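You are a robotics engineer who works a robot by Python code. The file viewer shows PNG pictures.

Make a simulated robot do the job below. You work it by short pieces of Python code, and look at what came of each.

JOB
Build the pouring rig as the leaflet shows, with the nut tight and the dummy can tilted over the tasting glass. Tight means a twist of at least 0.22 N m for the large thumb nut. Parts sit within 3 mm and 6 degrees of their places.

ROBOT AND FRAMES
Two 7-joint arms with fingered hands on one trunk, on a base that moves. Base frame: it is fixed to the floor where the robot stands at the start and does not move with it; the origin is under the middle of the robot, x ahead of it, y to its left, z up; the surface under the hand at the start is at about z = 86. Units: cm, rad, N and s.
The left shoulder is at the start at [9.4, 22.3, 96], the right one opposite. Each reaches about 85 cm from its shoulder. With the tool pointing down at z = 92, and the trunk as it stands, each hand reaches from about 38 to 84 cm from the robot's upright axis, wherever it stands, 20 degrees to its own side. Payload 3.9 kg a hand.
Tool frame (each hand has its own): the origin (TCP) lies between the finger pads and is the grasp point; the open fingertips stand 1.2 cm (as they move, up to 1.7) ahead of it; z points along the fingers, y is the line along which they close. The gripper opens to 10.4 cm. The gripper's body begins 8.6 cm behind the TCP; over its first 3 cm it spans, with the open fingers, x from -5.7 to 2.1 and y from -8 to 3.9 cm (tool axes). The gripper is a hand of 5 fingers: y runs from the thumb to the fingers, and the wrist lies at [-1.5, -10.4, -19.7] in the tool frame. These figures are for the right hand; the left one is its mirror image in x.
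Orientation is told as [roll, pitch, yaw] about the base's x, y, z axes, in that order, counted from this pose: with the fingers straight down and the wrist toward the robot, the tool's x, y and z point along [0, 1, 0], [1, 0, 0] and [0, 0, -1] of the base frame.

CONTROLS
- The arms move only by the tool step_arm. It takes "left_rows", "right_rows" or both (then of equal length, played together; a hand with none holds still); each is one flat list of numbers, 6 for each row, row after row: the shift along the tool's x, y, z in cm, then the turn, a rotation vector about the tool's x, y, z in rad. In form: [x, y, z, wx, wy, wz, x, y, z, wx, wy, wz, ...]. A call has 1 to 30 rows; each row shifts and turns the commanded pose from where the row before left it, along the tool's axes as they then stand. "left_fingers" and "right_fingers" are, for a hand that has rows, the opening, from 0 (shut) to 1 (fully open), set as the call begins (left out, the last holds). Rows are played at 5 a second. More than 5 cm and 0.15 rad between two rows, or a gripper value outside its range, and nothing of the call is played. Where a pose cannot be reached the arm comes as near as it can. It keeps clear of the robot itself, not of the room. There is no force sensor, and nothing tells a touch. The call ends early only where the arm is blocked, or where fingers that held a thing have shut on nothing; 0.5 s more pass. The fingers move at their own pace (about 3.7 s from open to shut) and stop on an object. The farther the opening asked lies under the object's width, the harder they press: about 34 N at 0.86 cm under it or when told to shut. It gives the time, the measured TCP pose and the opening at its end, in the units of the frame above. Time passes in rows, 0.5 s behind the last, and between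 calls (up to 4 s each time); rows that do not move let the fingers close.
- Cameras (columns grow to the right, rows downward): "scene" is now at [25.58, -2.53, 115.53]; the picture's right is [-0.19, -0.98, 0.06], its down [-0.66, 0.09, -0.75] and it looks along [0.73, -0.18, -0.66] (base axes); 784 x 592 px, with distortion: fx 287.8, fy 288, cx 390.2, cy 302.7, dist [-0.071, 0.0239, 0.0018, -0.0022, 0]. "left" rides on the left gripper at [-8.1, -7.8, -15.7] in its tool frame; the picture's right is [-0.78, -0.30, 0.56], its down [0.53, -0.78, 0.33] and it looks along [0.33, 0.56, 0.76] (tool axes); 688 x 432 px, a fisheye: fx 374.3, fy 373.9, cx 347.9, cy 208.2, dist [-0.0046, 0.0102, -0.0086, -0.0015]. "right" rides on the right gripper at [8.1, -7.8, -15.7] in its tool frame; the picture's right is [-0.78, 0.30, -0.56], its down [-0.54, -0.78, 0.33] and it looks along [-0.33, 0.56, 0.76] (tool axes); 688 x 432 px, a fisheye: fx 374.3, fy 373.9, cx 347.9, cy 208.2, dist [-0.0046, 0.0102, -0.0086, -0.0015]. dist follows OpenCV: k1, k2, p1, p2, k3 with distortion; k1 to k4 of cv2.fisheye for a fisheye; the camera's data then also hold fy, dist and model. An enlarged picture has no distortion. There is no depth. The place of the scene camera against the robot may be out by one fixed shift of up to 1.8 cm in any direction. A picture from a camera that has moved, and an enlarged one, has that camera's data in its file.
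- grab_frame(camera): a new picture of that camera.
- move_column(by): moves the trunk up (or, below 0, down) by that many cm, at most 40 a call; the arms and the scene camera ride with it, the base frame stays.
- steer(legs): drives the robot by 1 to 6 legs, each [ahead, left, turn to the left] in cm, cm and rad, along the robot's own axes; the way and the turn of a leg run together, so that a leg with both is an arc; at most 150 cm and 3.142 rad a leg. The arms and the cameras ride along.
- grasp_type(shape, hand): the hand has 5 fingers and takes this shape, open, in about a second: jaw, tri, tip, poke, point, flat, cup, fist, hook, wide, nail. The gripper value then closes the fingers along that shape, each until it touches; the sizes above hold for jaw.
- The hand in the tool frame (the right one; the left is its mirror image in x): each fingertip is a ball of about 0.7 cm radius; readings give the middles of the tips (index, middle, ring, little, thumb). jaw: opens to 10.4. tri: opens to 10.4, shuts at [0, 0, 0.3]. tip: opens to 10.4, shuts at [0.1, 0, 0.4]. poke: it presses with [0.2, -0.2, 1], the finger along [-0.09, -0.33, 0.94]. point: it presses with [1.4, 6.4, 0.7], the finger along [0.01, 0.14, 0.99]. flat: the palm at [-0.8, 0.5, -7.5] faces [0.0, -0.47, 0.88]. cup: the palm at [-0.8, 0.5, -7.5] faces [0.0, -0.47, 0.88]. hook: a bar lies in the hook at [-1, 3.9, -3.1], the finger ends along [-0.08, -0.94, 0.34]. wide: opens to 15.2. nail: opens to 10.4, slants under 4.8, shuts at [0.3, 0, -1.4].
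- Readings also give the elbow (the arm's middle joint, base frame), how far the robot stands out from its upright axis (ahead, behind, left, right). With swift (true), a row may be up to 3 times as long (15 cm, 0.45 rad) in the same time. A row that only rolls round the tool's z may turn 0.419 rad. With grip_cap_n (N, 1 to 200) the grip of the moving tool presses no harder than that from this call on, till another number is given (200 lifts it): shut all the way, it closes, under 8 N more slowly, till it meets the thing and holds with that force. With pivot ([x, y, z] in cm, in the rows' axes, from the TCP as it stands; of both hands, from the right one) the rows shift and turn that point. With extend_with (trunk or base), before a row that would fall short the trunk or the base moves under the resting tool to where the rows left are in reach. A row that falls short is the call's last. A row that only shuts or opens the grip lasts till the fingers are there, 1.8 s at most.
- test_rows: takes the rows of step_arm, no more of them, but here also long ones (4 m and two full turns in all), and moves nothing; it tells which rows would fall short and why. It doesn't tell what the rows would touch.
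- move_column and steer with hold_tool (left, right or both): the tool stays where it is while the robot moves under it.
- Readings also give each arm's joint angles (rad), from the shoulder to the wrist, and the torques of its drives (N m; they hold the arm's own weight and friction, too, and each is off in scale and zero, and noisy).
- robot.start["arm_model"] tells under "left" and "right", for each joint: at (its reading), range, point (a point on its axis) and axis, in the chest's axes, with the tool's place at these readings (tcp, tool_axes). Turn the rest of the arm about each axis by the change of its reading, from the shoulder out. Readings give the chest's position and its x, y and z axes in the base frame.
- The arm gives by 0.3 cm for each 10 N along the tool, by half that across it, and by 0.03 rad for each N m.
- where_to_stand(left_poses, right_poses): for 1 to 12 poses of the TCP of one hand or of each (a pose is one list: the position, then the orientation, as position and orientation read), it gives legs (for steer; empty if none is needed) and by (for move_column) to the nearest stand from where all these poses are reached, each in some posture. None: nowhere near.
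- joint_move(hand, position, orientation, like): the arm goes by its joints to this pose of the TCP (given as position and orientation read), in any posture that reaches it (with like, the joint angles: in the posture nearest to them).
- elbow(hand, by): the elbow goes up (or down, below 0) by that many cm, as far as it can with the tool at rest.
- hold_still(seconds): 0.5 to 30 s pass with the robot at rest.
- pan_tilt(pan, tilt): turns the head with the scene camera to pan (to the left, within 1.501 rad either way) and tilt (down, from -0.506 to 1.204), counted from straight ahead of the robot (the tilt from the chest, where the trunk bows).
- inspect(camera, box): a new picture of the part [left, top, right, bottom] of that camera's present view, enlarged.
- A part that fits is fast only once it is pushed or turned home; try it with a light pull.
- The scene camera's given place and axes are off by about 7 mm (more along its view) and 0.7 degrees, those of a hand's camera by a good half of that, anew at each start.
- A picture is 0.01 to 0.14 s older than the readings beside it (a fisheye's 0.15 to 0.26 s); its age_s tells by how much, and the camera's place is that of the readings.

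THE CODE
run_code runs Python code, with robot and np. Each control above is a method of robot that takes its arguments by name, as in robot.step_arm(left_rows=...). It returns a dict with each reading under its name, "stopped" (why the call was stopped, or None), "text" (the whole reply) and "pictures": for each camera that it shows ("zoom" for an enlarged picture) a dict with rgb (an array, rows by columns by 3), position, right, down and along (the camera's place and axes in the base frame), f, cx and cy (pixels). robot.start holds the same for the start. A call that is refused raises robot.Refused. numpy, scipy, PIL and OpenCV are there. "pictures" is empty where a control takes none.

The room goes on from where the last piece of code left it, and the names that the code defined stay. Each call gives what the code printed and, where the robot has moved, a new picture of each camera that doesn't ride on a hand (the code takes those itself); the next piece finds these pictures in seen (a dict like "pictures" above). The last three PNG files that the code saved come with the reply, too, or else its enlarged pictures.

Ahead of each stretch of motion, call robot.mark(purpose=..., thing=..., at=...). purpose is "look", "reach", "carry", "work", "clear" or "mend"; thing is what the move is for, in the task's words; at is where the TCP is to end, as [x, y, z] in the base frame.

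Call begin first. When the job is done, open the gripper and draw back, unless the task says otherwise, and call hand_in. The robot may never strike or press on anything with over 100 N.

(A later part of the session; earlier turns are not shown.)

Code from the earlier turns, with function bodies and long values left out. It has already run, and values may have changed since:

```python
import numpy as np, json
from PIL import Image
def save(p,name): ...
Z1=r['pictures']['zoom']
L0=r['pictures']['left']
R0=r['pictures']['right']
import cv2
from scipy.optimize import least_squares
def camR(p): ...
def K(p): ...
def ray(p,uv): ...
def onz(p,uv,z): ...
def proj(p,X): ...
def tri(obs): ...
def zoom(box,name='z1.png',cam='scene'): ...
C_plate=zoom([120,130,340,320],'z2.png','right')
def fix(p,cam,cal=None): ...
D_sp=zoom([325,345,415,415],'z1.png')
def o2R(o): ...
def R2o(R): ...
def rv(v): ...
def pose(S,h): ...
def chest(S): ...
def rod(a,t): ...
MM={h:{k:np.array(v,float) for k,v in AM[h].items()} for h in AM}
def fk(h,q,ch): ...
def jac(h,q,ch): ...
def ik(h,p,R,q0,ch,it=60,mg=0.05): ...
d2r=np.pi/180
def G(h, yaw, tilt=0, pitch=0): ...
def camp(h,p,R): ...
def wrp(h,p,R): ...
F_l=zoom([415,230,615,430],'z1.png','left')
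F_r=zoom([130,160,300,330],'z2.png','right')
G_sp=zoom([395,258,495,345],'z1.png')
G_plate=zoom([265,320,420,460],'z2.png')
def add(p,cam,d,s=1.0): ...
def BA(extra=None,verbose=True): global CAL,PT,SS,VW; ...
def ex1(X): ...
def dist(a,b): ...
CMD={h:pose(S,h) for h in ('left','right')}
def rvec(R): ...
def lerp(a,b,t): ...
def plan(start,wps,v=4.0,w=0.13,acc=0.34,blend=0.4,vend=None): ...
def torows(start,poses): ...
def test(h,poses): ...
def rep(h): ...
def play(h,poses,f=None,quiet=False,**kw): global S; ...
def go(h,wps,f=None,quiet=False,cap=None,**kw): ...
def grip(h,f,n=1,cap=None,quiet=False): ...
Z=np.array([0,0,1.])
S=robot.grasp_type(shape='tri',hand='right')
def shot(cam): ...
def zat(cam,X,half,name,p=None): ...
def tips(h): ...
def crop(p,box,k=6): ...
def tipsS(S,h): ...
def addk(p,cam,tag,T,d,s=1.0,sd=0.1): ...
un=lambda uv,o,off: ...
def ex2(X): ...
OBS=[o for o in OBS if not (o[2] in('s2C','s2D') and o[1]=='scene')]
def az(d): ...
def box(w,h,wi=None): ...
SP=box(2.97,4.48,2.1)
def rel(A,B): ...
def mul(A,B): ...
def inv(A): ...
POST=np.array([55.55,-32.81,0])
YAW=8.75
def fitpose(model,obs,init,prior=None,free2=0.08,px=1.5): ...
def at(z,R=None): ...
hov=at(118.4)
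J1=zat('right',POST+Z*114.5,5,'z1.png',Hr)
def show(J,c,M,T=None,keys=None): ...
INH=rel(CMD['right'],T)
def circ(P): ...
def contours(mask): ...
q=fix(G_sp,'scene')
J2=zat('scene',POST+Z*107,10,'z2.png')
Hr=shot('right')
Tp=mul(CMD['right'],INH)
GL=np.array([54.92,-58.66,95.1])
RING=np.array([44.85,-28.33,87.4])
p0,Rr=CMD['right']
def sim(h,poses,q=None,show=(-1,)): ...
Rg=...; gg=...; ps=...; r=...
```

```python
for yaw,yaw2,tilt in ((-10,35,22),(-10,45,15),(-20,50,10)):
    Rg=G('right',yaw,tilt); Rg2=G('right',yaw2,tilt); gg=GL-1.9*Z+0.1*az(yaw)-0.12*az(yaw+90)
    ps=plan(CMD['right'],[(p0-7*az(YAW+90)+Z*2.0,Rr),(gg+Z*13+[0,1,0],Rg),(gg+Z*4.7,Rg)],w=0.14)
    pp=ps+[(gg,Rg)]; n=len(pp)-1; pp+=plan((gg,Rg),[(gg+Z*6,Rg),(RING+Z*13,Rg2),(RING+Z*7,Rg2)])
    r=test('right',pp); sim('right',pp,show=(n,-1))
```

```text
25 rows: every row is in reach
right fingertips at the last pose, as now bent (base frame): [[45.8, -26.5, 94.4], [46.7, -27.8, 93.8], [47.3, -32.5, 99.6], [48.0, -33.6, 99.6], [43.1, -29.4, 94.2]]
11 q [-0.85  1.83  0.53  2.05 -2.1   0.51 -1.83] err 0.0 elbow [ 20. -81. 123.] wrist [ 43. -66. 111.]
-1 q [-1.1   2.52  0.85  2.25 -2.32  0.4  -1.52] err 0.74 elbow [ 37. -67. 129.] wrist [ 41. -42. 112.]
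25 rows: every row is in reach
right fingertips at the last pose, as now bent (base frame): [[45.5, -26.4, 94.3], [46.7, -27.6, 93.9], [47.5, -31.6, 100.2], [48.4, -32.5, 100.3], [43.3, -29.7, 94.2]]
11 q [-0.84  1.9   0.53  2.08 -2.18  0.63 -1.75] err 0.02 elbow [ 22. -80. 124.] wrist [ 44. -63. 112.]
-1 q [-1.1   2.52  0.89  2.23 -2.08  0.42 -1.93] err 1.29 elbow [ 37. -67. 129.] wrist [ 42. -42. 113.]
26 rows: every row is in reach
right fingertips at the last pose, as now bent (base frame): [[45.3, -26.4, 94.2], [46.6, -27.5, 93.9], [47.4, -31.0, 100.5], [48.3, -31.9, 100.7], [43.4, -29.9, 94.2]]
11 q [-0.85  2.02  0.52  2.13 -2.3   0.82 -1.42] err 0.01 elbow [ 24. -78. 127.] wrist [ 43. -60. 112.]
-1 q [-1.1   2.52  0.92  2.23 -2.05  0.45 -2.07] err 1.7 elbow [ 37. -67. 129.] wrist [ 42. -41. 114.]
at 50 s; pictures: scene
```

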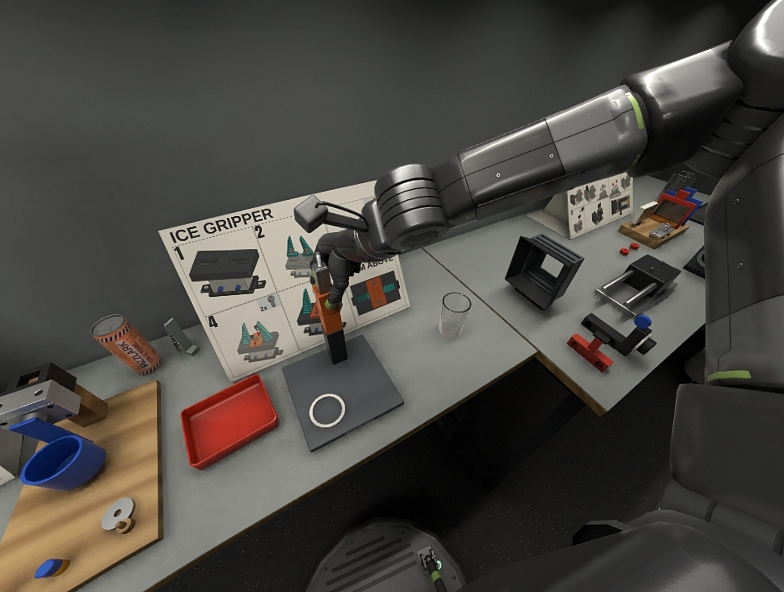

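```python
yaw,yaw2,tilt=-10,35,27
Rg=G('right',yaw,tilt); Rg2=G('right',yaw2,tilt); gg=GL-1.8*Z+0.1*az(yaw)-0.15*az(yaw+90)
ps=plan(CMD['right'],[(p0-7*az(YAW+90)+Z*2.0,Rr),(gg+Z*13+[0,1,0],Rg),(gg+Z*4.7,Rg)],w=0.14,v=3.5)
pp=ps+[(gg,Rg)]+plan((gg,Rg),[(gg+Z*6,Rg),(RING+Z*13,Rg2),(RING+Z*6.8,Rg2)])
r=test('right',pp); assert r['text'].startswith('every row is in reach')
robot.mark(purpose='clear',thing='second spacer',at=[float(x) for x in p0-7*az(YAW+90)+Z*2.0])
grip('right',0.5,1,quiet=True)
robot.mark(purpose='reach',thing='tasting glass',at=[float(x) for x in gg])
play('right',ps,f=0.82); print(S['right_fingertips'])
Hr=shot('right')
J1=zat('right',GL-Z*2,7,'z1.png',Hr)
J2=zat('scene',GL,10,'z2.png')
def ringpts(c,r,R=np.eye(3),n=48):
    a=np.linspace(0,2*np.pi,n,endpoint=False); return np.array(c)+np.c_[r*np.cos(a),r*np.sin(a),0*a]@R.T
def overlay(J,cam,pts,name,col=(255,0,255)):
    im=np.ascontiguousarray(J['rgb']).astype(np.uint8).copy()
    for u,v in proj(fix(J,cam),np.vstack(pts)):
        if abs(u)<3000 and abs(v)<3000: cv2.circle(im,(int(round(u*16)),int(round(v*16))),20,col,-1,cv2.LINE_AA,4)
    Image.fromarray(im).save(name)
overlay(J1,'right',[ringpts(GL,2.98),ringpts(GL-9.1*Z,2.4)],'z1.png'); overlay(J2,'scene',[ringpts(GL,2.98),ringpts(GL-9.1*Z,2.4)],'z2.png')
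```

```text
26 rows: every row is in reach
right fingertips at the last pose, as now bent (base frame): [[45.8, -26.5, 94.3], [46.7, -27.8, 93.6], [47.5, -32.9, 99.0], [48.2, -34.0, 98.8], [43.0, -29.4, 94.1]]
right t 54.3 pos [ 54.95 -59.02  98.19] err [-0.042 -0.195  0.19 ] rot err [ 3. -1. -1.] w 8.66 stopped None
  q [-0.71, 1.738, 0.557, 2.058, -1.824, 0.592, -2.054] tq [8.82, 8.01, 5.39, 0.3, -0.27, -0.49, 0.17] elbow [17.46, -81.55, 121.93]
[[0.91, 4.98, 0.42], [-0.81, 5.07, 0.39], [-2.51, -0.7, -5.48], [-3.64, -0.89, -6.19], [-0.21, -5.13, 0.22]]
at 54 s; pictures: scene, z1.png, z2.png
```

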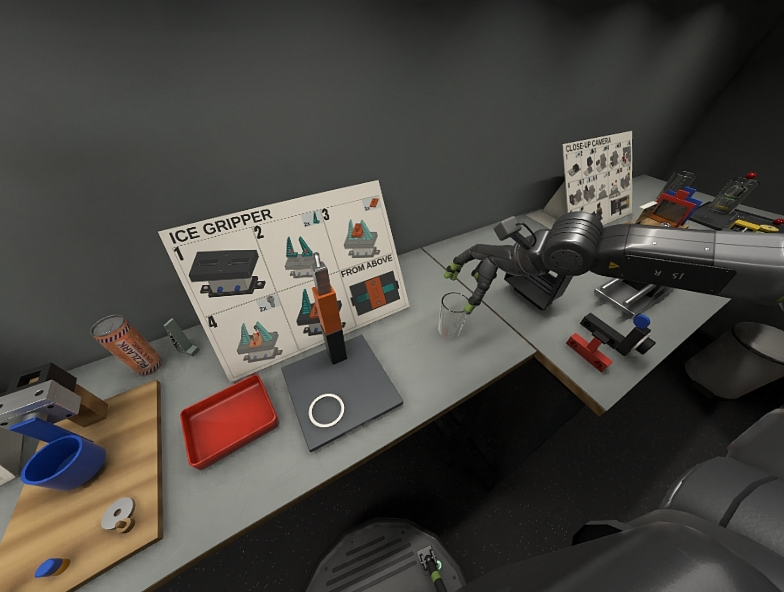

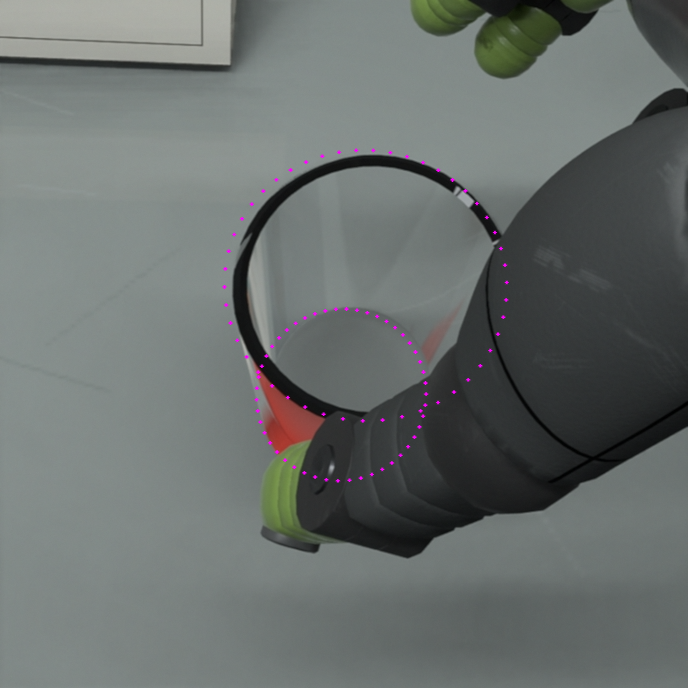

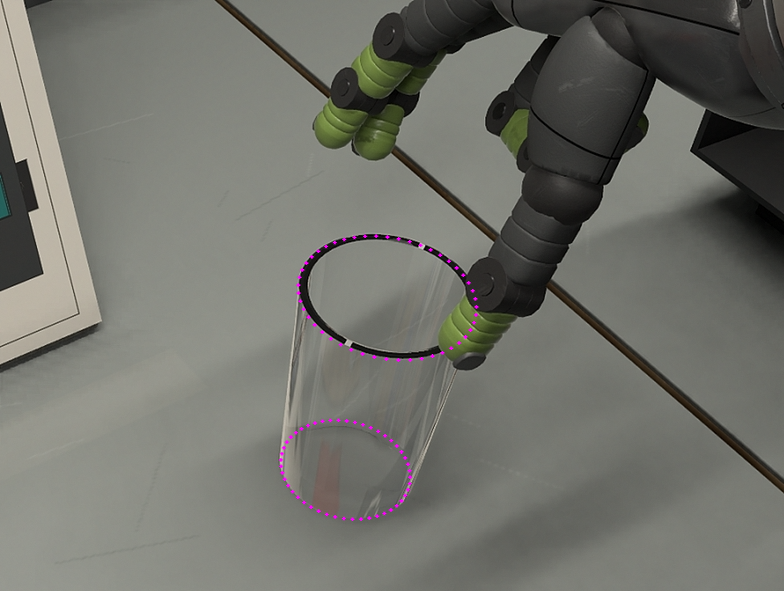

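```python
gg=gg+[0,0.03,-0.05]
assert not go('right',[(gg,Rg)],v=1.8,quiet=True)
grip('right',0,2,cap=11); print(S['right_fingertips'])
assert 4.8<S['right_grip_width']<6.1
INH=rel(CMD['right'],(GL+[-0.15,0,0],np.eye(3)))
Rturn=Rg2@Rg.T
hov=mul((RING+Z*(9.1+1.5),Rturn),inv(INH))
ps=plan(CMD['right'],[(gg+Z*7,Rg),(np.array([46,-43,101]),lerp(CMD['right'],hov,0.6)[1]),(hov[0]+Z*3.5,hov[1]),hov],v=3.5)
r=test('right',ps); assert r['text'].startswith('every row is in reach')
robot.mark(purpose='carry',thing='tasting glass',at=[float(x) for x in hov[0]-1.5*Z])
play('right',ps); print(S['right_fingertips'])
Hr=shot('right'); Tp=mul(CMD['right'],INH)
J1=zat('right',RING+Z*6,6.5,'z1.png',Hr)
J2=zat('scene',RING+Z*5,8,'z2.png')
def glpts(T): return [ringpts(T[0],2.95,T[1]),ringpts(T[0]-9.05*T[1][:,2],2.4,T[1]),ringpts(RING+0.5*Z,3.085)]
overlay(J1,'right',glpts(Tp),'z1.png'); overlay(J2,'scene',glpts(Tp),'z2.png')
```

```text
right t 59.1 pos [ 55.01 -58.9   93.25] err [ 0.018 -0.105  0.   ] rot err [ 1.  2. -0.] w 4.78 stopped None
  q [-0.869, 1.784, 0.541, 2.03, -2.016, 0.447, -1.901] tq [9.04, 6.83, 5.26, 0.5, -0.24, -0.61, 0.18] elbow [18.89, -81.66, 121.71]
[[0.83, 2.8, 0.37], [-0.77, 2.68, 0.4], [-2.4, -0.65, -6.21], [-3.61, -0.67, -6.8], [0.18, -3.79, 0.29]]
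Traceback (most recent call last):
  File "code39", line 5, in <module>
    assert 4.8<S['right_grip_width']<6.1
           ^^^^^^^^^^^^^^^^^^^^^^^^^^^^^
AssertionError
at 59 s; pictures: scene
```

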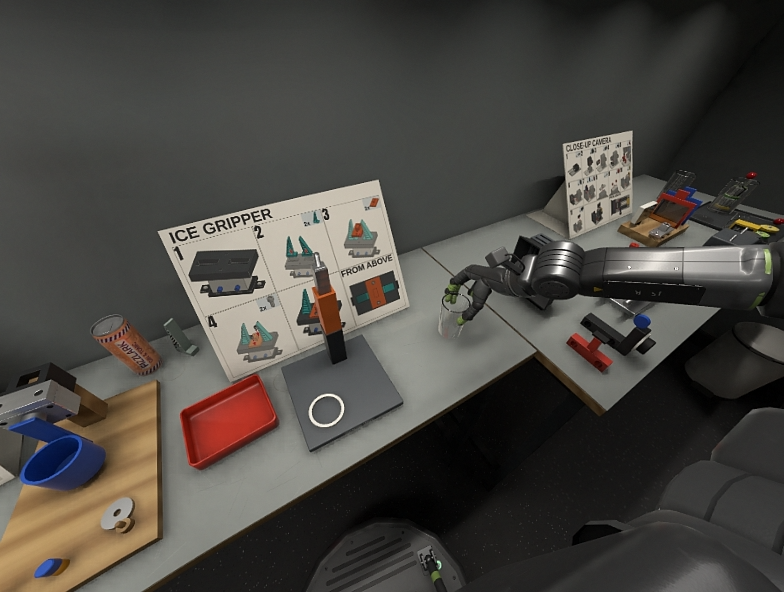

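```python
Hr=shot('right'); Tp=(GL,np.eye(3))
J1=zat('right',GL-Z*2,6,'z1.png',Hr)
J2=zat('scene',GL-Z*3,8,'z2.png')
def glpts(T): return [ringpts(T[0],2.95,T[1]),ringpts(T[0]-9.05*T[1][:,2],2.4,T[1]),ringpts(RING+0.5*Z,3.085)]
overlay(J1,'right',glpts(Tp),'z1.png'); overlay(J2,'scene',glpts(Tp),'z2.png')
```

```text
at 59 s; pictures: z1.png, z2.png
```

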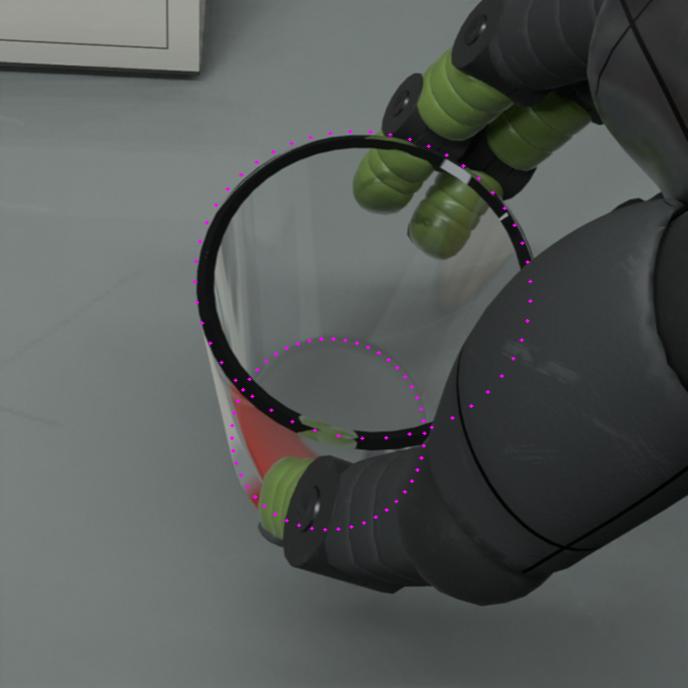

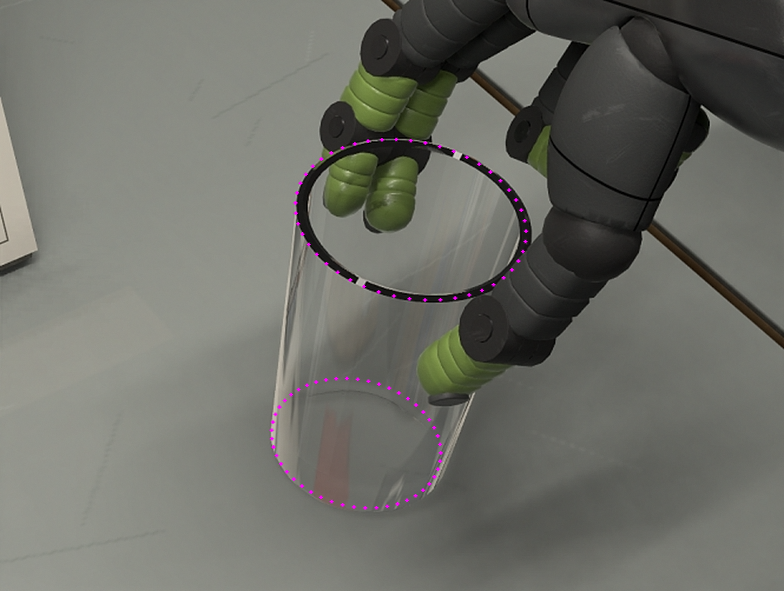

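```python
INH=rel(CMD['right'],(GL+[-0.15,0,0],np.eye(3)))
Rturn=Rg2@Rg.T
hov=mul((RING+Z*(9.1+1.4),Rturn),inv(INH))
ps=plan(CMD['right'],[(gg+Z*7,Rg),(np.array([46,-43,101]),lerp(CMD['right'],hov,0.6)[1]),(hov[0]+Z*3.5,hov[1]),hov],v=3.5)
r=test('right',ps); assert r['text'].startswith('every row is in reach')
robot.mark(purpose='carry',thing='tasting glass',at=[float(x) for x in hov[0]-1.4*Z])
play('right',ps); print(S['right_fingertips'])
Hr=shot('right'); Tp=mul(CMD['right'],INH)
J1=zat('right',RING+Z*6,6.5,'z1.png',Hr)
J2=zat('scene',RING+Z*5,7,'z2.png')
overlay(J1,'right',glpts(Tp),'z1.png'); overlay(J2,'scene',glpts(Tp),'z2.png'); save(J2,'z3.png')
```

```text
14 rows: every row is in reach
right fingertips at the last pose, as now bent (base frame): [[46.9, -26.0, 96.1], [47.7, -27.2, 95.4], [47.4, -32.8, 100.5], [48.2, -33.9, 100.5], [41.9, -30.3, 95.9]]
right t 63.0 pos [ 45.35 -28.34  96.06] err [ 0.247 -0.072  0.01 ] rot err [-4.  4.  2.] w 4.73 stopped None
  q [-1.15, 2.475, 0.925, 2.203, -2.087, 0.368, -1.733] tq [14.6, 0.7, 4.9, -0.16, -0.17, -0.63, 0.13] elbow [36.86, -68.6, 127.28]
[[0.93, 2.77, 0.37], [-0.77, 2.68, 0.4], [-2.53, -0.51, -6.5], [-3.74, -0.65, -7.13], [0.01, -3.89, 0.25]]
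at 63 s; pictures: scene, z1.png, z2.png, z3.png
```

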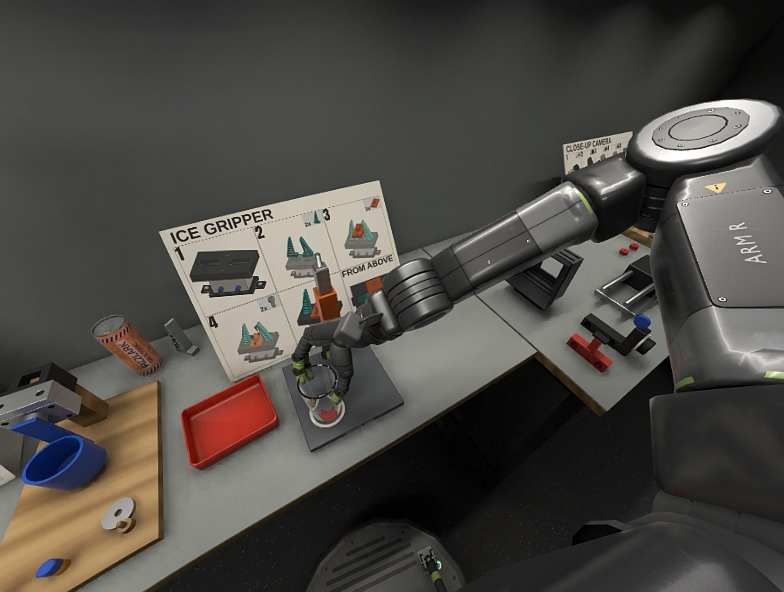

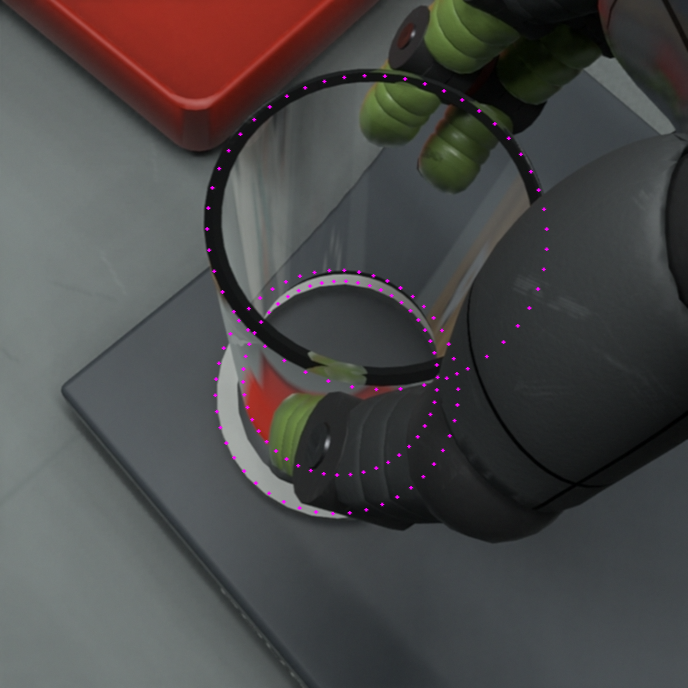

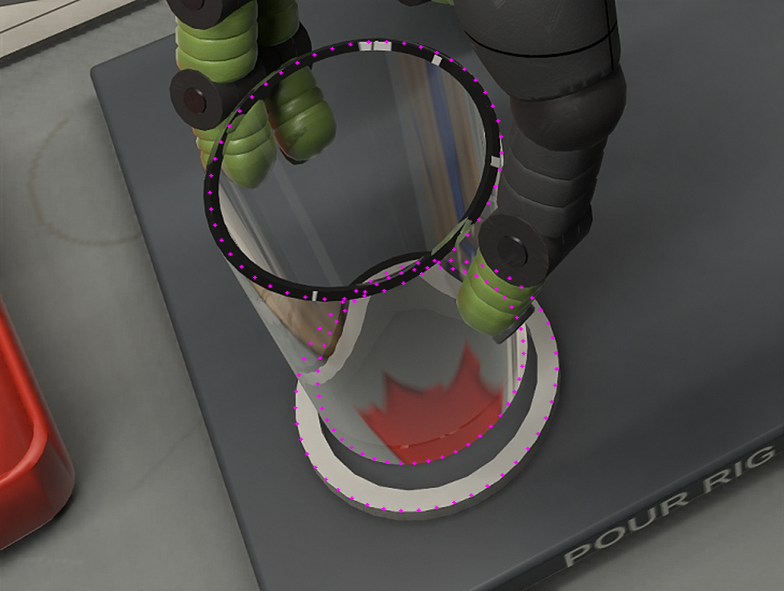

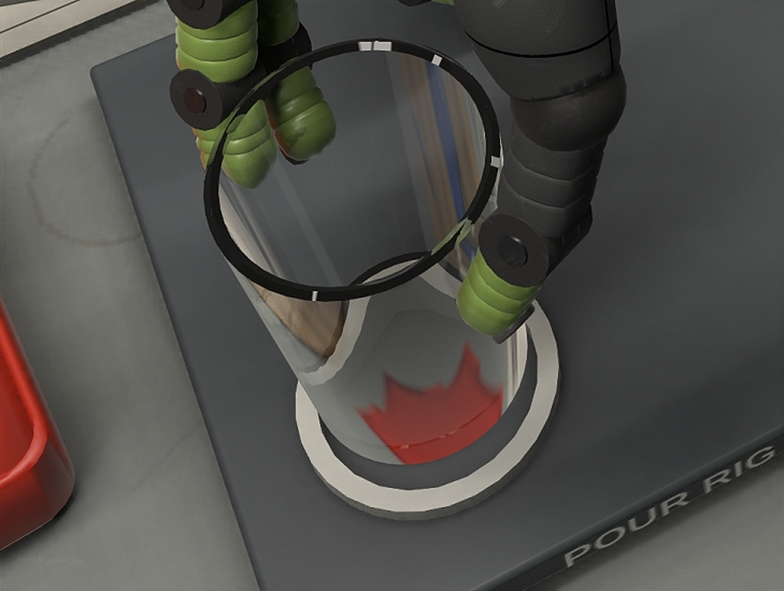

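```python
p0,Rr=CMD['right']
dn=p0-1.5*Z+[-0.03,0,0]
park=np.array([48,-54,116.])
r=test('right',[(dn,Rr),(dn+Z*7,Rr),(park,Rr)]); assert r['text'].startswith('every row is in reach')
go('right',[(dn,Rr)],v=0.7,acc=0.5)
J2=zat('scene',RING+Z*4,7,'z2.png')
overlay(J2,'scene',glpts((RING+Z*9.05,np.eye(3))),'z1.png')
```

```text
3 rows: right hand would fall short: row 3 (row 3: joint 1, 7 at its end (1 is at the shoulder); short by 0.7 cm and 0.0 rad; another posture of the arm reaches the last pose; with extend_with the robot looks for a place from which the rows are in reach)
right fingertips at the last pose, as now bent (base frame): [[49.7, -51.6, 116.1], [50.5, -52.9, 115.4], [50.6, -58.6, 120.7], [51.3, -59.7, 120.7], [44.8, -56.1, 115.8]]
Traceback (most recent call last):
  File "code42", line 5, in <module>
    r=test('right',[(dn,Rr),(dn+Z*7,Rr),(park,Rr)]); assert r['text'].startswith('every row is in reach')
                                                            ~~~~~~~~~~~~~~~~~~~~^^^^^^^^^^^^^^^^^^^^^^^^^
AssertionError
at 63 s; pictures: scene
```

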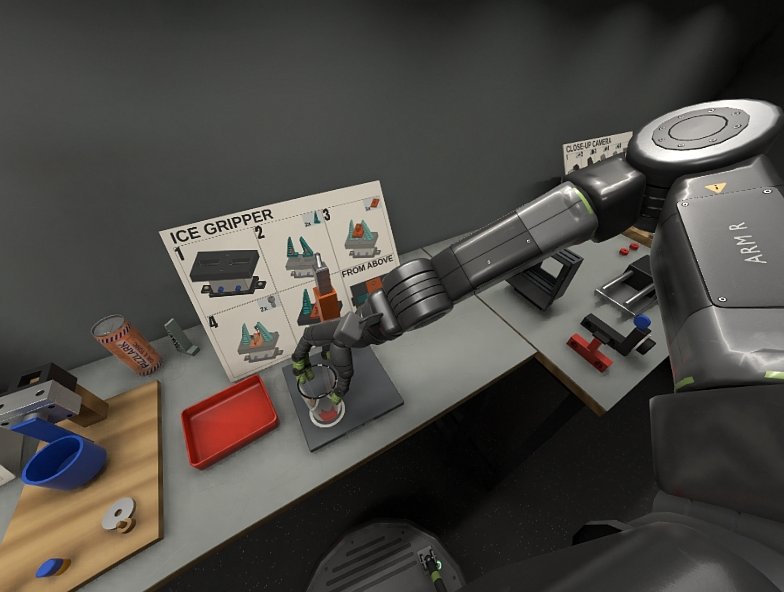

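```python
go('right',[(dn,Rr)],v=0.7,acc=0.5)
J2=zat('scene',RING+Z*4,7,'z2.png')
overlay(J2,'scene',glpts((RING+Z*9.05,np.eye(3))),'z1.png')
CAMT={'right':(np.array([8.1,-7.8,-15.7]),np.array([[-0.776,0.297,-0.556],[-0.535,-0.777,0.331],[-0.334,0.555,0.762]])),'left':(np.array([-8.1,-7.8,-15.7]),np.array([[-0.776,-0.297,0.556],[0.535,-0.777,0.331],[0.334,0.555,0.762]]))}
def vcam(h,T):
    q={k:v for k,v in (R0 if h=='right' else L0).items() if k!='rgb'}; q['position']=T[0]+T[1]@CAMT[h][0]; q['right'],q['down'],q['along']=CAMT[h][1]@T[1].T; return q
for pk,y,t in (((58,-52,111),0,65),((56,-52,111),-10,65),((56,-52,111),0,50),((58,-52,111),10,75)):
    Tk=(np.array(pk,float),G('right',y,t))
    ps=plan(CMD['right'],[(dn+Z*9+[0,-1.5,0],Rr),(np.array([48,-47,109]),lerp(CMD['right'],Tk,0.6)[1]),Tk])
    print(pk,y,t,proj(vcam('right',Tk),[POST+Z*113,POST+Z*106,RING+Z*15]).round(0).tolist(),vcam('right',Tk)['position']); test('right',ps); sim('right',ps)
```

```text
right t 64.3 pos [ 45.25 -28.26  94.69] err [0.177 0.008 0.14 ] rot err [-1.  3.  1.] w 4.74 stopped None
  q [-1.161, 2.496, 0.885, 2.194, -2.206, 0.34, -1.63] tq [13.42, 1.78, 3.74, 0.26, -0.23, -0.3, 0.1] elbow [37.35, -68.19, 127.21]
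(58, -52, 111) 0 65 [[132.0, 276.0], [190.0, 316.0], [152.0, 415.0]] [ 50.2   -62.806 124.976]
12 rows: every row is in reach
right fingertips at the last pose, as now bent (base frame): [[60.8, -51.3, 111.7], [60.7, -52.0, 110.2], [57.5, -59.0, 111.6], [57.4, -60.1, 110.7], [54.2, -51.7, 111.0]]
-1 q [-1.1   1.77  1.06  1.83 -0.5   0.5  -2.95] err 0.13 elbow [ 19. -81. 121.] wrist [ 47. -70. 118.]
(56, -52, 111) -10 65 [[126.0, 290.0], [186.0, 329.0], [156.0, 439.0]] [ 46.442 -61.287 124.976]
12 rows: every row is in reach
right fingertips at the last pose, as now bent (base frame): [[58.9, -51.8, 111.7], [58.7, -52.5, 110.2], [54.3, -58.8, 111.6], [54.0, -59.8, 110.7], [52.3, -51.1, 111.0]]
-1 q [-0.69  1.67  0.66  2.05 -0.97  0.3  -2.45] err 0.0 elbow [ 16. -82. 121.] wrist [ 43. -68. 118.]
(56, -52, 111) 0 50 [[105.0, 219.0], [156.0, 268.0], [103.0, 369.0]] [ 48.2   -58.82  127.297]
11 rows: every row is in reach
right fingertips at the last pose, as now bent (base frame): [[58.8, -51.2, 111.5], [58.7, -52.3, 110.2], [55.5, -58.6, 113.3], [55.4, -59.9, 112.8], [52.2, -51.7, 111.0]]
-1 q [-0.67  1.8   0.72  1.94 -0.92  0.55 -2.61] err 0.0 elbow [ 18. -81. 124.] wrist [ 46. -68. 123.]
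(58, -52, 111) 10 75 [[177.0, 264.0], [234.0, 303.0], [197.0, 393.0]] [ 52.588 -66.225 122.887]
12 rows: right hand would fall short: row 8, 9, 10, 11 (row 8: joint 1, 7 at its end (1 is at the shoulder); short by 0.8 cm and 0.035 rad; another posture of the arm reaches the last pose; with extend_with the robot looks for a place from which the rows are in reach)
right fingertips at the last pose, as now bent (base frame): [[60.7, -51.0, 111.8], [60.6, -51.4, 110.2], [58.7, -59.0, 110.3], [58.8, -59.8, 109.3], [54.2, -52.4, 111.1]]
-1 q [-1.1   1.8   1.08  1.76 -0.37  0.65 -2.95] err 4.44 elbow [ 20. -81. 121.] wrist [ 49. -71. 119.]
at 64 s; pictures: scene, z2.png, z1.png
```

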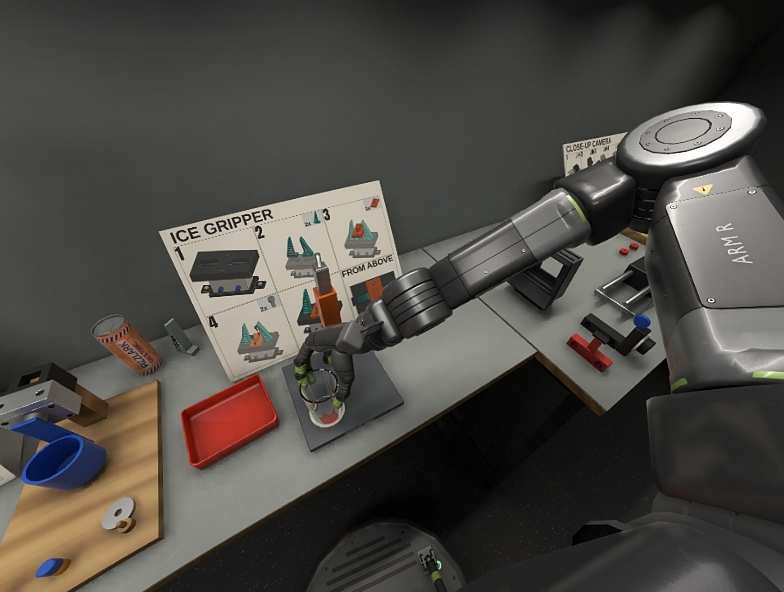

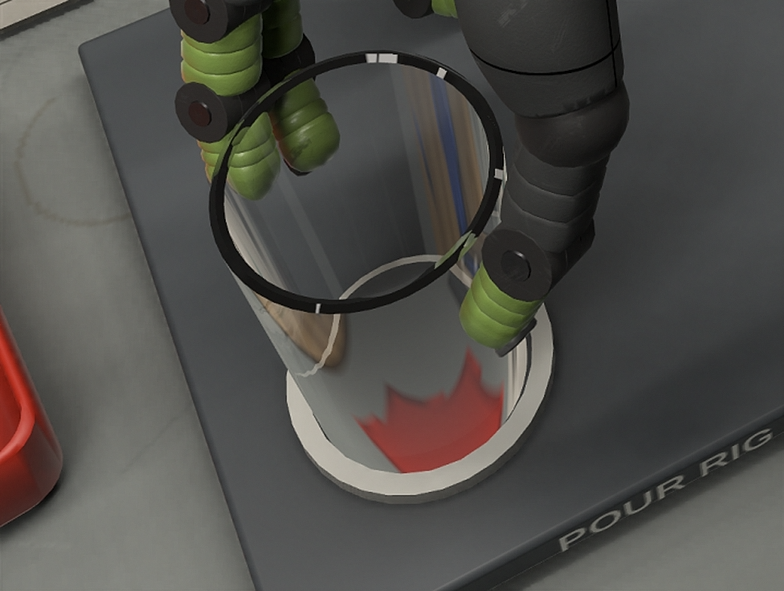

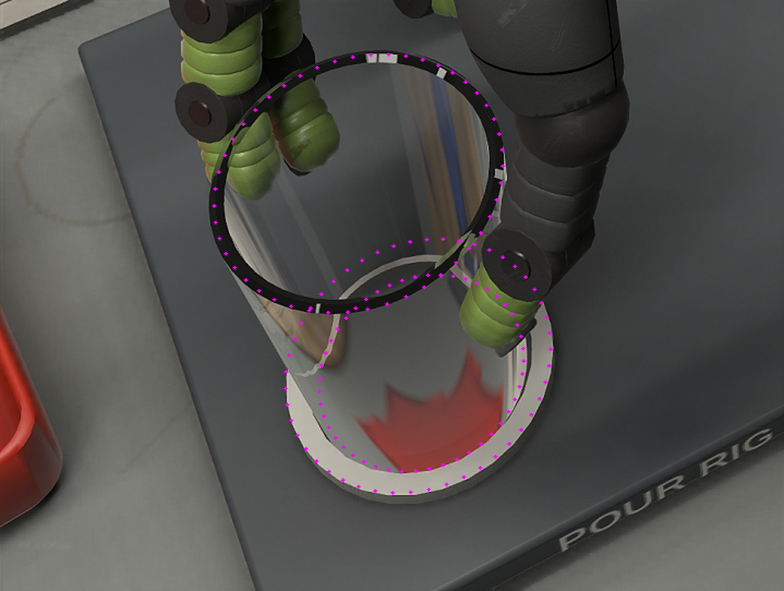

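```python
Tk=(np.array([57,-52,111.]),G('right',-5,60))
ps=plan(CMD['right'],[(dn+Z*9+[0,-1.5,0],Rr),(np.array([47.5,-47,109]),lerp(CMD['right'],Tk,0.6)[1]),Tk])
r=test('right',ps); assert r['text'].startswith('every row is in reach')
robot.mark(purpose='clear',thing='tasting glass',at=[57,-52,111])
grip('right',0.78,1,quiet=True)
play('right',ps)
def swivel(h,p,R,psi,ch,q0):
    # psi: 0 = elbow straight down, 90 = outward, 180 = up
    P=fk(h,q0,ch)[2]; sh=P[1]; wr=p+R@(fk(h,q0,ch)[1].T@(P[5]-fk(h,q0,ch)[0]))
    d=np.linalg.norm(wr-sh); a,b=32.816,30.31
    if d>a+b-0.3: return None,None
    u=(wr-sh)/d; x=(a*a-b*b+d*d)/(2*d); rr=np.sqrt(a*a-x*x); dn=-Z+u*u[2]; dn/=np.linalg.norm(dn); out=np.cross(u,dn)*(1 if h=='left' else -1)
    el=sh+u*x+rr*(dn*np.cos(psi*d2r)+out*np.sin(psi*d2r))
    def f(q):
        pp,RR,P,A=fk(h,q,ch); return np.r_[P[3]-el,P[5]-wr,20*rvec(R@RR.T)]
    s=least_squares(f,q0); q=(s.x+np.pi)%(2*np.pi)-np.pi
    return q,el
def flip(q):
    q=q.copy(); q[4]+=np.pi; q[5]*=-1; q[6]+=np.pi; return (q+np.pi)%(2*np.pi)-np.pi
ch=chest(S); qL=np.array(S['left_joint angles'])
print(MM['left']['range'].T)
for n,p,y,t in [('head',(53.8,10.4,99),-80,0),('headpost',(52,-33.4,117),-81,0),('headdown',(52,-33.4,109),-81,0),('washer',(39.5,2.9,88.3),-80,0),('nut',(34.5,24.5,87),-20,0),('fit',(35.3,10,89),-60,0),('can',(67,4.5,96),-40,0),('cancup',(45.5,-34.3,116),-80,0)]+[('n%d'%y,(55.55,-32.8,113),y,0) for y in range(90,-271,-30)]:
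    for psi in (70,110):
        q,el=swivel('left',np.array(p),G('left',y,t),psi,ch,qL)
        if q is None: print(n,'far');break
        if q[5]>0: q=flip(q)
        print(n,psi,q.round(2),el.round(0),end=' | ')
    print()
```

```text
12 rows: every row is in reach
right fingertips at the last pose, as now bent (base frame): [[59.9, -51.5, 111.6], [59.7, -52.4, 110.2], [55.9, -58.9, 112.2], [55.7, -60.0, 111.4], [53.2, -51.4, 111.0]]
right t 69.4 pos [ 56.76 -52.11 111.1 ] err [-0.24 -0.11  0.1 ] rot err [-1. -3.  2.] w 8.24 stopped None
  q [-0.71, 1.749, 0.698, 1.965, -0.808, 0.403, -2.639] tq [9.61, 7.98, 5.27, -0.04, 0.02, -0.64, 0.13] elbow [17.58, -81.55, 122.57]
[[-1.152 -0.401 -2.566  0.035 -2.862 -2.007 -3.002]
 [ 2.967  2.566  2.566  2.513  2.862  2.007  3.002]]
head 70 [ 1.02  1.17 -0.75  1.49  1.92 -1.56 -1.13] [ 24.  25. 112.] | head 110 [ 2.23  1.17 -2.42  1.49  2.49 -1.16 -1.42] [ 24.  25. 125.] | 
headpost 70 [ 1.68  0.27 -1.07  1.55  1.7  -1.45 -0.08] [ 44.   2. 122.] | headpost 110 [ 2.16  0.35 -1.75  1.55  2.27 -0.98 -0.29] [ 39.   4. 135.] | 
headdown 70 [ 1.52  0.32 -1.14  1.67  1.58 -1.34 -0.08] [ 43.   4. 117.] | headdown 110 [ 2.05  0.37 -1.81  1.67  2.12 -0.83 -0.24] [ 40.   5. 131.] | 
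washer 70 [ 3.    2.03 -3.02  2.11  1.67 -1.36 -0.97] [ 11.  25. 104.] | washer 110 [ 2.66  1.44 -3.07  2.11  2.1  -0.76 -1.18] [ 16.  28. 121.] | 
nut 70 [ 2.3   2.32 -2.17  1.95  1.51 -1.17 -0.65] [ -4.  20. 104.] | nut 110 [ 1.43  2.06 -1.86  1.95  1.96 -0.58 -0.78] [ -2.  25. 120.] | 
fit 70 [ 2.46  2.17 -2.42  2.17  1.65 -1.34 -0.89] [  2.  23. 104.] | fit 110 [ 1.15  1.87 -1.57  2.17  2.06 -0.73 -1.1 ] [  5.  27. 122.] | 
can 70 [ 1.18  0.93 -0.97  1.37  1.51 -1.16 -0.39] [ 31.  20. 111.] | can 110 [ 1.9   0.95 -2.12  1.37  2.12 -0.72 -0.52] [ 32.  21. 123.] | 
cancup 70 [ 1.64  0.28 -1.04  1.8   1.64 -1.45  0.17] [ 44.   2. 120.] | cancup 110 [ 2.18  0.39 -1.69  1.8   2.13 -0.91 -0.02] [ 38.   6. 135.] | 
n90 70 [ 1.7  -0.34 -1.12  0.86  0.97 -2.52  2.5 ] [ 42. -18. 122.] | n90 110 [ 1.99 -0.3  -1.68  0.86  1.68 -2.23  2.61] [ 40. -16. 130.] | 
n60 70 [ 1.65 -0.22 -1.12  1.22  0.84 -2.43  2.09] [ 43. -14. 120.] | n60 110 [ 2.02 -0.15 -1.64  1.22  1.54 -2.05  2.29] [ 41. -12. 131.] | 
n30 70 [ 1.61 -0.08 -1.11  1.5   0.82 -2.25  1.7 ] [ 44. -10. 119.] | n30 110 [ 2.06  0.01 -1.63  1.5   1.43 -1.81  1.93] [ 41.  -7. 132.] | 
n0 70 [ 1.59  0.07 -1.1   1.68  0.91 -1.97  1.31] [ 44.  -4. 119.] | n0 110 [ 2.08  0.17 -1.66  1.68  1.4  -1.48  1.53] [ 41.  -1. 133.] | 
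n-30 70 [ 1.59  0.22 -1.09  1.73  1.11 -1.65  0.85] [ 44.   0. 119.] | n-30 110 [ 2.11  0.31 -1.71  1.73  1.52 -1.12  0.99] [ 40.   3. 133.] | 
n-60 70 [ 1.6   0.3  -1.1   1.63  1.42 -1.42  0.27] [ 44.   3. 119.] | n-60 110 [ 2.11  0.36 -1.78  1.63  1.91 -0.9   0.21] [ 39.   5. 133.] | 
n-90 70 [ 1.62  0.26 -1.13  1.4   1.77 -1.42 -0.39] [ 44.   2. 120.] | n-90 110 [ 2.07  0.3  -1.81  1.4   2.38 -1.02 -0.63] [ 40.   3. 132.] | 
n-120 70 [ 1.66  0.12 -1.15  1.09  2.   -1.66 -0.99] [ 44.  -3. 121.] | n-120 110 [ 2.01  0.15 -1.81  1.09  2.61 -1.38 -1.24] [ 42.  -2. 131.] | 
n-150 70 [ 1.72 -0.1  -1.15  0.7   2.02 -2.   -1.56] [ 44. -10. 123.] | n-150 110 [ 1.95 -0.08 -1.8   0.7   2.62 -1.83 -1.74] [ 42.  -9. 129.] | 
n-180 far

n-210 far

n-240 70 [ 1.79 -0.48 -1.1   0.38  1.09 -2.5   2.85] [ 39. -22. 124.] | n-240 110 [ 1.93 -0.46 -1.72  0.38  1.8  -2.36  2.87] [ 39. -21. 127.] | 
n-270 70 [ 1.7  -0.34 -1.12  0.86  0.97 -2.52  2.5 ] [ 42. -18. 122.] | n-270 110 [ 1.99 -0.3  -1.68  0.86  1.68 -2.23  2.61] [ 40. -16. 130.] |
at 69 s; pictures: scene
```

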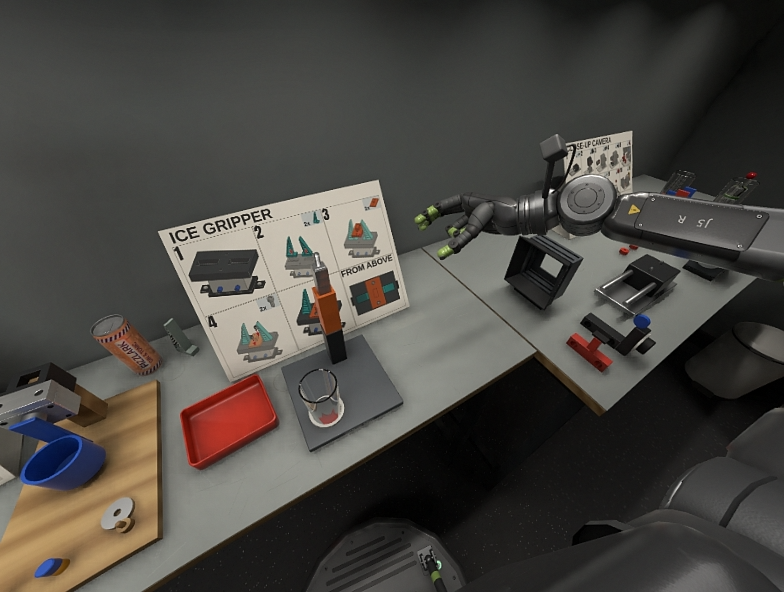

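```python
OBS=[o for o in OBS if not (o[0] is F_r and o[2] in('ptFL','ptFR'))]
BA(ex2,['h','b','q','stud','pc','pt','fit','washer'])
HC=(PT['holeL']+PT['holeR'])/2
for a,b in (('hFL','hFR'),('bBL','bBR'),('holeL','holeR'),('hFR','hBR'),('qBL','qBR')): dist(a,b)
Rh=G('left',-80.1,-15)
gh=HC-1.5*Z+0.2*az(-80.1)
pre=gh+Z*7
q,el=swivel('left',pre,Rh,95,ch,qL); q=flip(q) if q[5]>0 else q; print(q,el,gh,wrp('left',pre,Rh),camp('left',pre,Rh))
qL=np.array(S['left_joint angles'])
for t in np.linspace(0,1,11):
    p,R,P,A=fk('left',qL+(q-qL)*t,ch); print(p.round(0),P[5].round(0),P[3].round(0),camp('left',p,R).round(0))
```

```text
rms 0.77 worst [('plFL', 'scene', 0, 3.3), ('stud', 'right', 26, 3.1), ('s1d', 'scene', 90, 2.4), ('plBL', 'scene', 2, 2.3), ('s1d', 'right', 135, 1.8)]
scene [-0.585  0.216  0.157] [1.035 1.343 1.561] sd [0.086 0.229 0.114] [1.208 1.435 1.289]
left [ 0.134  0.297 -0.647] [ 2.673 -0.844  3.18 ] sd [0.107 0.114 0.172] [3.185 2.739 2.209]
right [ 0.567  0.217 -0.653] [-5.282  4.442 -1.32 ] sd [0.083 0.075 0.096] [1.676 1.614 1.763]
shift [-0.216 -0.112 -0.6  ] stand [[ 0.13   0.    -0.001]] [0.085 0.09  0.001]
bBL [ 59.19   13.348 100.536] [0.14 0.09 0.09]
bBR [ 59.868   9.444 100.535] [0.14 0.08 0.09]
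boardBL [59.242 18.919 87.346] [0.18 0.11 0.14]
boardBR [62.218  2.218 87.353] [0.15 0.08 0.13]
fit1 [35.099 12.171 89.754] [0.14 0.11 0.16]
fit2 [35.912  7.735 89.741] [0.13 0.1  0.16]
hBL [ 55.074  13.57  100.632] [0.15 0.09 0.09]
hBR [ 56.026   7.824 100.632] [0.13 0.08 0.08]
hFL [ 51.855  12.959 100.609] [0.14 0.09 0.09]
hFR [ 52.87    7.312 100.608] [0.13 0.08 0.08]
holeL [ 53.543  12.269 100.619] [0.14 0.09 0.08]
holeR [ 54.167   8.534 100.623] [0.13 0.08 0.08]
pcBL [ 56.367 -31.657 110.575] [0.08 0.06 0.06]
pcFL [ 54.442 -31.964 110.58 ] [0.08 0.06 0.06]
pcFR [ 54.747 -33.904 110.571] [0.08 0.06 0.06]
ptBL [ 56.231 -31.879 110.856] [0.08 0.06 0.06]
ptBR [ 56.436 -33.458 110.889] [0.11 0.06 0.09]
ptFL [ 54.675 -32.123 110.858] [0.08 0.06 0.06]
ptFR [ 54.903 -33.681 110.864] [0.08 0.06 0.06]
qBL [ 58.453  12.315 100.48 ] [0.14 0.09 0.09]
qBR [ 58.821  10.221 100.493] [0.14 0.08 0.09]
stud [ 55.555 -32.778 113.074] [0.08 0.06 0.06]
washer [39.565  2.881 88.027] [0.13 0.09 0.17]
hFL hFR 5.738 -79.8
bBL bBR 3.963 -80.1
holeL holeR 3.786 -80.5
hFR hBR 3.197 9.2
qBL qBR 2.127 -80.0
[ 2.442  1.331 -2.337  1.685  2.269 -1.133 -1.305] [ 18.976  26.583 124.066] [53.89  10.204 99.121] [ 48.506  19.822 125.538] [ 40.838  15.844 119.19 ]
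[ 57.   4. 135.] [ 46.   6. 154.] [ 27.  19. 135.] [ 49.  -4. 150.]
[ 57.  -4. 135.] [ 47.   7. 152.] [ 26.  20. 134.] [ 49.  -3. 153.]
[ 56.  -9. 139.] [ 48.   9. 149.] [ 25.  21. 133.] [ 50.  -0. 155.]
[ 56. -10. 146.] [ 49.  11. 147.] [ 25.  22. 132.] [ 52.   5. 156.]
[ 59.  -7. 151.] [ 49.  12. 144.] [ 24.  23. 131.] [ 55.  12. 153.]
[ 64.   1. 153.] [ 50.  14. 141.] [ 23.  23. 130.] [ 57.  18. 147.]
[ 70.  10. 148.] [ 50.  15. 138.] [ 22.  24. 129.] [ 58.  22. 138.]
[ 72.  16. 137.] [ 50.  17. 135.] [ 22.  25. 128.] [ 56.  23. 129.]
[ 70.  19. 124.] [ 50.  18. 132.] [ 21.  26. 127.] [ 51.  21. 122.]
[ 64.  16. 112.] [ 49.  19. 129.] [ 20.  26. 125.] [ 46.  18. 119.]
[ 54.  10. 106.] [ 48.  20. 126.] [ 19.  27. 124.] [ 41.  16. 119.]
at 69 s; pictures: none, as the robot has not moved
```

```python
print(onz(fix(Z1,'scene'),[(20,247),(370,198),(650,163)],86.0))
print(onz(fix(F_l,'left'),[(2,138),(160,0)],86.0))
print(onz(fix(D_sp,'scene'),[(15,97),(66,68)],86.0))
for tgt in ([45,11,112],[47,11,116]):
    q,el=swivel('left',np.array(tgt,float),Rh,100,ch,qL); q=flip(q) if q[5]>0 else q; print(q,el)
    print([fk('left',qL+(q-qL)*t,ch)[0].round(0).tolist() for t in np.linspace(0,1,11)])
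```

```text
[[70.28  31.514 86.   ]
 [74.008 12.013 86.   ]
 [77.173 -7.933 86.   ]]
[[72.913 16.925 86.   ]
 [76.485 -0.165 86.   ]]
[[ 87.178 -63.291  86.   ]
 [ 87.565 -66.39   86.   ]]
[-2.763  1.206  2.938  1.895  2.484 -1.163 -1.353] [  9.817  25.9   129.455]
[[57.0, 4.0, 135.0], [57.0, -9.0, 131.0], [56.0, -10.0, 135.0], [58.0, 3.0, 138.0], [58.0, 22.0, 134.0], [54.0, 38.0, 128.0], [48.0, 47.0, 124.0], [46.0, 47.0, 123.0], [48.0, 40.0, 121.0], [49.0, 26.0, 116.0], [45.0, 11.0, 112.0]]
[-2.966  1.169 -3.086  1.774  2.537 -1.235 -1.335] [ 11.942  25.249 131.227]
[[57.0, 4.0, 135.0], [58.0, -4.0, 107.0], [47.0, -10.0, 85.0], [28.0, -11.0, 69.0], [-2.0, -7.0, 62.0], [-36.0, 1.0, 78.0], [-52.0, 11.0, 119.0], [-30.0, 19.0, 161.0], [14.0, 21.0, 171.0], [46.0, 18.0, 147.0], [47.0, 11.0, 116.0]]
at 69 s; pictures: none, as the robot has not moved
```

```python
robot.mark(purpose='reach',thing='head with can holder',at=[float(x) for x in gh])
S=robot.grasp_type(shape='tri',hand='left')
RA=G('left',0,0)
ps=plan(CMD['left'],[(np.array([45,10,121.]),RA)])
r=test('left',ps); assert r['text'].startswith('every row is in reach')
play('left',ps,f=0.8)
B=np.array([46,11,114.]); ch=chest(S); qL=np.array(S['left_joint angles'])
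q,el=swivel('left',B,Rh,78,ch,qL); q=flip(q) if q[5]>0 else q; print(q,el)
print([fk('left',qL+(q-qL)*t,ch)[0].round(0).tolist() for t in np.linspace(0,1,11)])
try:
    S=robot.joint_move(hand='left',position=B.tolist(),orientation=R2o(Rh).tolist(),like=q.tolist()); CMD['left']=(B,Rh); rep('left')
except robot.Refused as e: print('refused',e)
```

```text
7 rows: every row is in reach
left fingertips at the last pose, as now bent (base frame): [[50.8, 9.1, 120.7], [50.9, 10.9, 120.6], [44.2, 12.5, 126.1], [44.1, 13.7, 126.6], [39.0, 10.0, 120.9]]
left t 72.2 pos [ 44.8   10.01 120.98] err [-0.2   0.01 -0.02] rot err [2. 0. 7.] w 8.2 stopped None
  q [2.438, 1.45, -1.625, 2.063, -1.492, 1.682, -2.52] tq [5.14, -9.76, 4.52, -1.9, -0.45, -0.46, 0.22] elbow [16.08, 27.16, 122.75]
[ 0.11   1.66   0.338  1.836  2.229 -1.419 -1.112] [ 13.431  27.625 121.964]
[[45.0, 10.0, 121.0], [44.0, 0.0, 123.0], [43.0, -6.0, 131.0], [43.0, -6.0, 141.0], [46.0, 0.0, 148.0], [52.0, 9.0, 151.0], [57.0, 17.0, 146.0], [60.0, 22.0, 137.0], [60.0, 21.0, 126.0], [55.0, 17.0, 118.0], [46.0, 11.0, 114.0]]
left t 78.1 pos [ 45.91  11.1  113.89] err [-0.09  0.1  -0.11] rot err [ 3. -3. -1.] w 8.2 stopped None
  q [0.161, 1.653, 0.293, 1.84, 2.224, -1.424, -1.114] tq [5.75, 12.91, 5.59, -0.64, 0.39, 0.57, 0.3] elbow [13.69, 27.69, 121.69]
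at 78 s; pictures: scene
```

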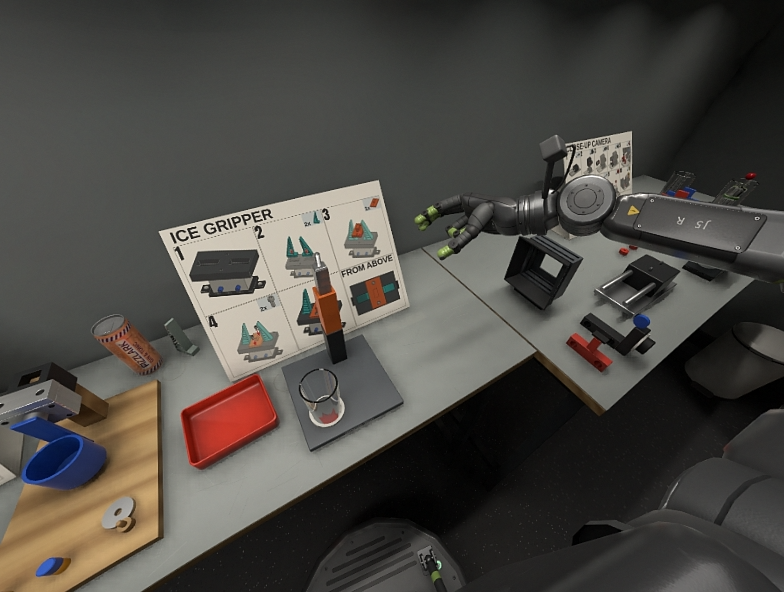

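```python
Hl=shot('left'); M0=zat('left',HC+[-2,0,-2],8,'z3.png',Hl)
pre=gh+Z*4.5
ps=plan(CMD['left'],[(pre+Z*4,Rh),(pre,Rh)],v=3)
r=test('left',ps+[(gh,Rh),(gh+Z*18,Rh),(np.array([52,-33.4,117]),Rh),(np.array([52,-33.4,109]),Rh)]); assert r['text'].startswith('every row is in reach')
play('left',ps); print(S['left_fingertips'])
robot.mark(purpose='look',thing='head with can holder',at=[float(x) for x in pre])
S=robot.pan_tilt(pan=0.35,tilt=0.75)
S_M=dict(S)
Hl=shot('left'); M1=zat('left',HC+[0,0,0.5],7,'z1.png',Hl)
M2=zat('scene',HC+[-1.5,0,-1.5],10,'z2.png')
ks=['hFL','hFR','hBL','hBR','holeL','holeR','bBL','bBR','qBL','qBR']
show(M0,'left',PT,None,ks);show(M1,'left',PT,None,ks); show(M2,'scene',PT,None,ks)
print(proj(fix(M1,'left'),tips('left')).round(0).tolist(),proj(fix(M2,'scene'),tips('left')).round(0).tolist())
```

```text
11 rows: left hand would fall short: row 10, 11 (row 10: joint 2 at its end (1 is at the shoulder); short by 6.6 cm and 0.0 rad; another posture of the arm reaches the last pose; with extend_with the robot looks for a place from which the rows are in reach)
left fingertips at the last pose, as now bent (base frame): [[52.1, -38.3, 108.4], [53.8, -38.1, 108.8], [52.9, -32.5, 115.0], [53.8, -32.3, 115.9], [51.2, -28.6, 108.7]]
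Traceback (most recent call last):
  File "code48", line 5, in <module>
    r=test('left',ps+[(gh,Rh),(gh+Z*18,Rh),(np.array([52,-33.4,117]),Rh),(np.array([52,-33.4,109]),Rh)]); assert r['text'].startswith('every row is in reach')
                                                                                                                 ~~~~~~~~~~~~~~~~~~~~^^^^^^^^^^^^^^^^^^^^^^^^^
AssertionError
at 78 s; pictures: scene, z3.png
```

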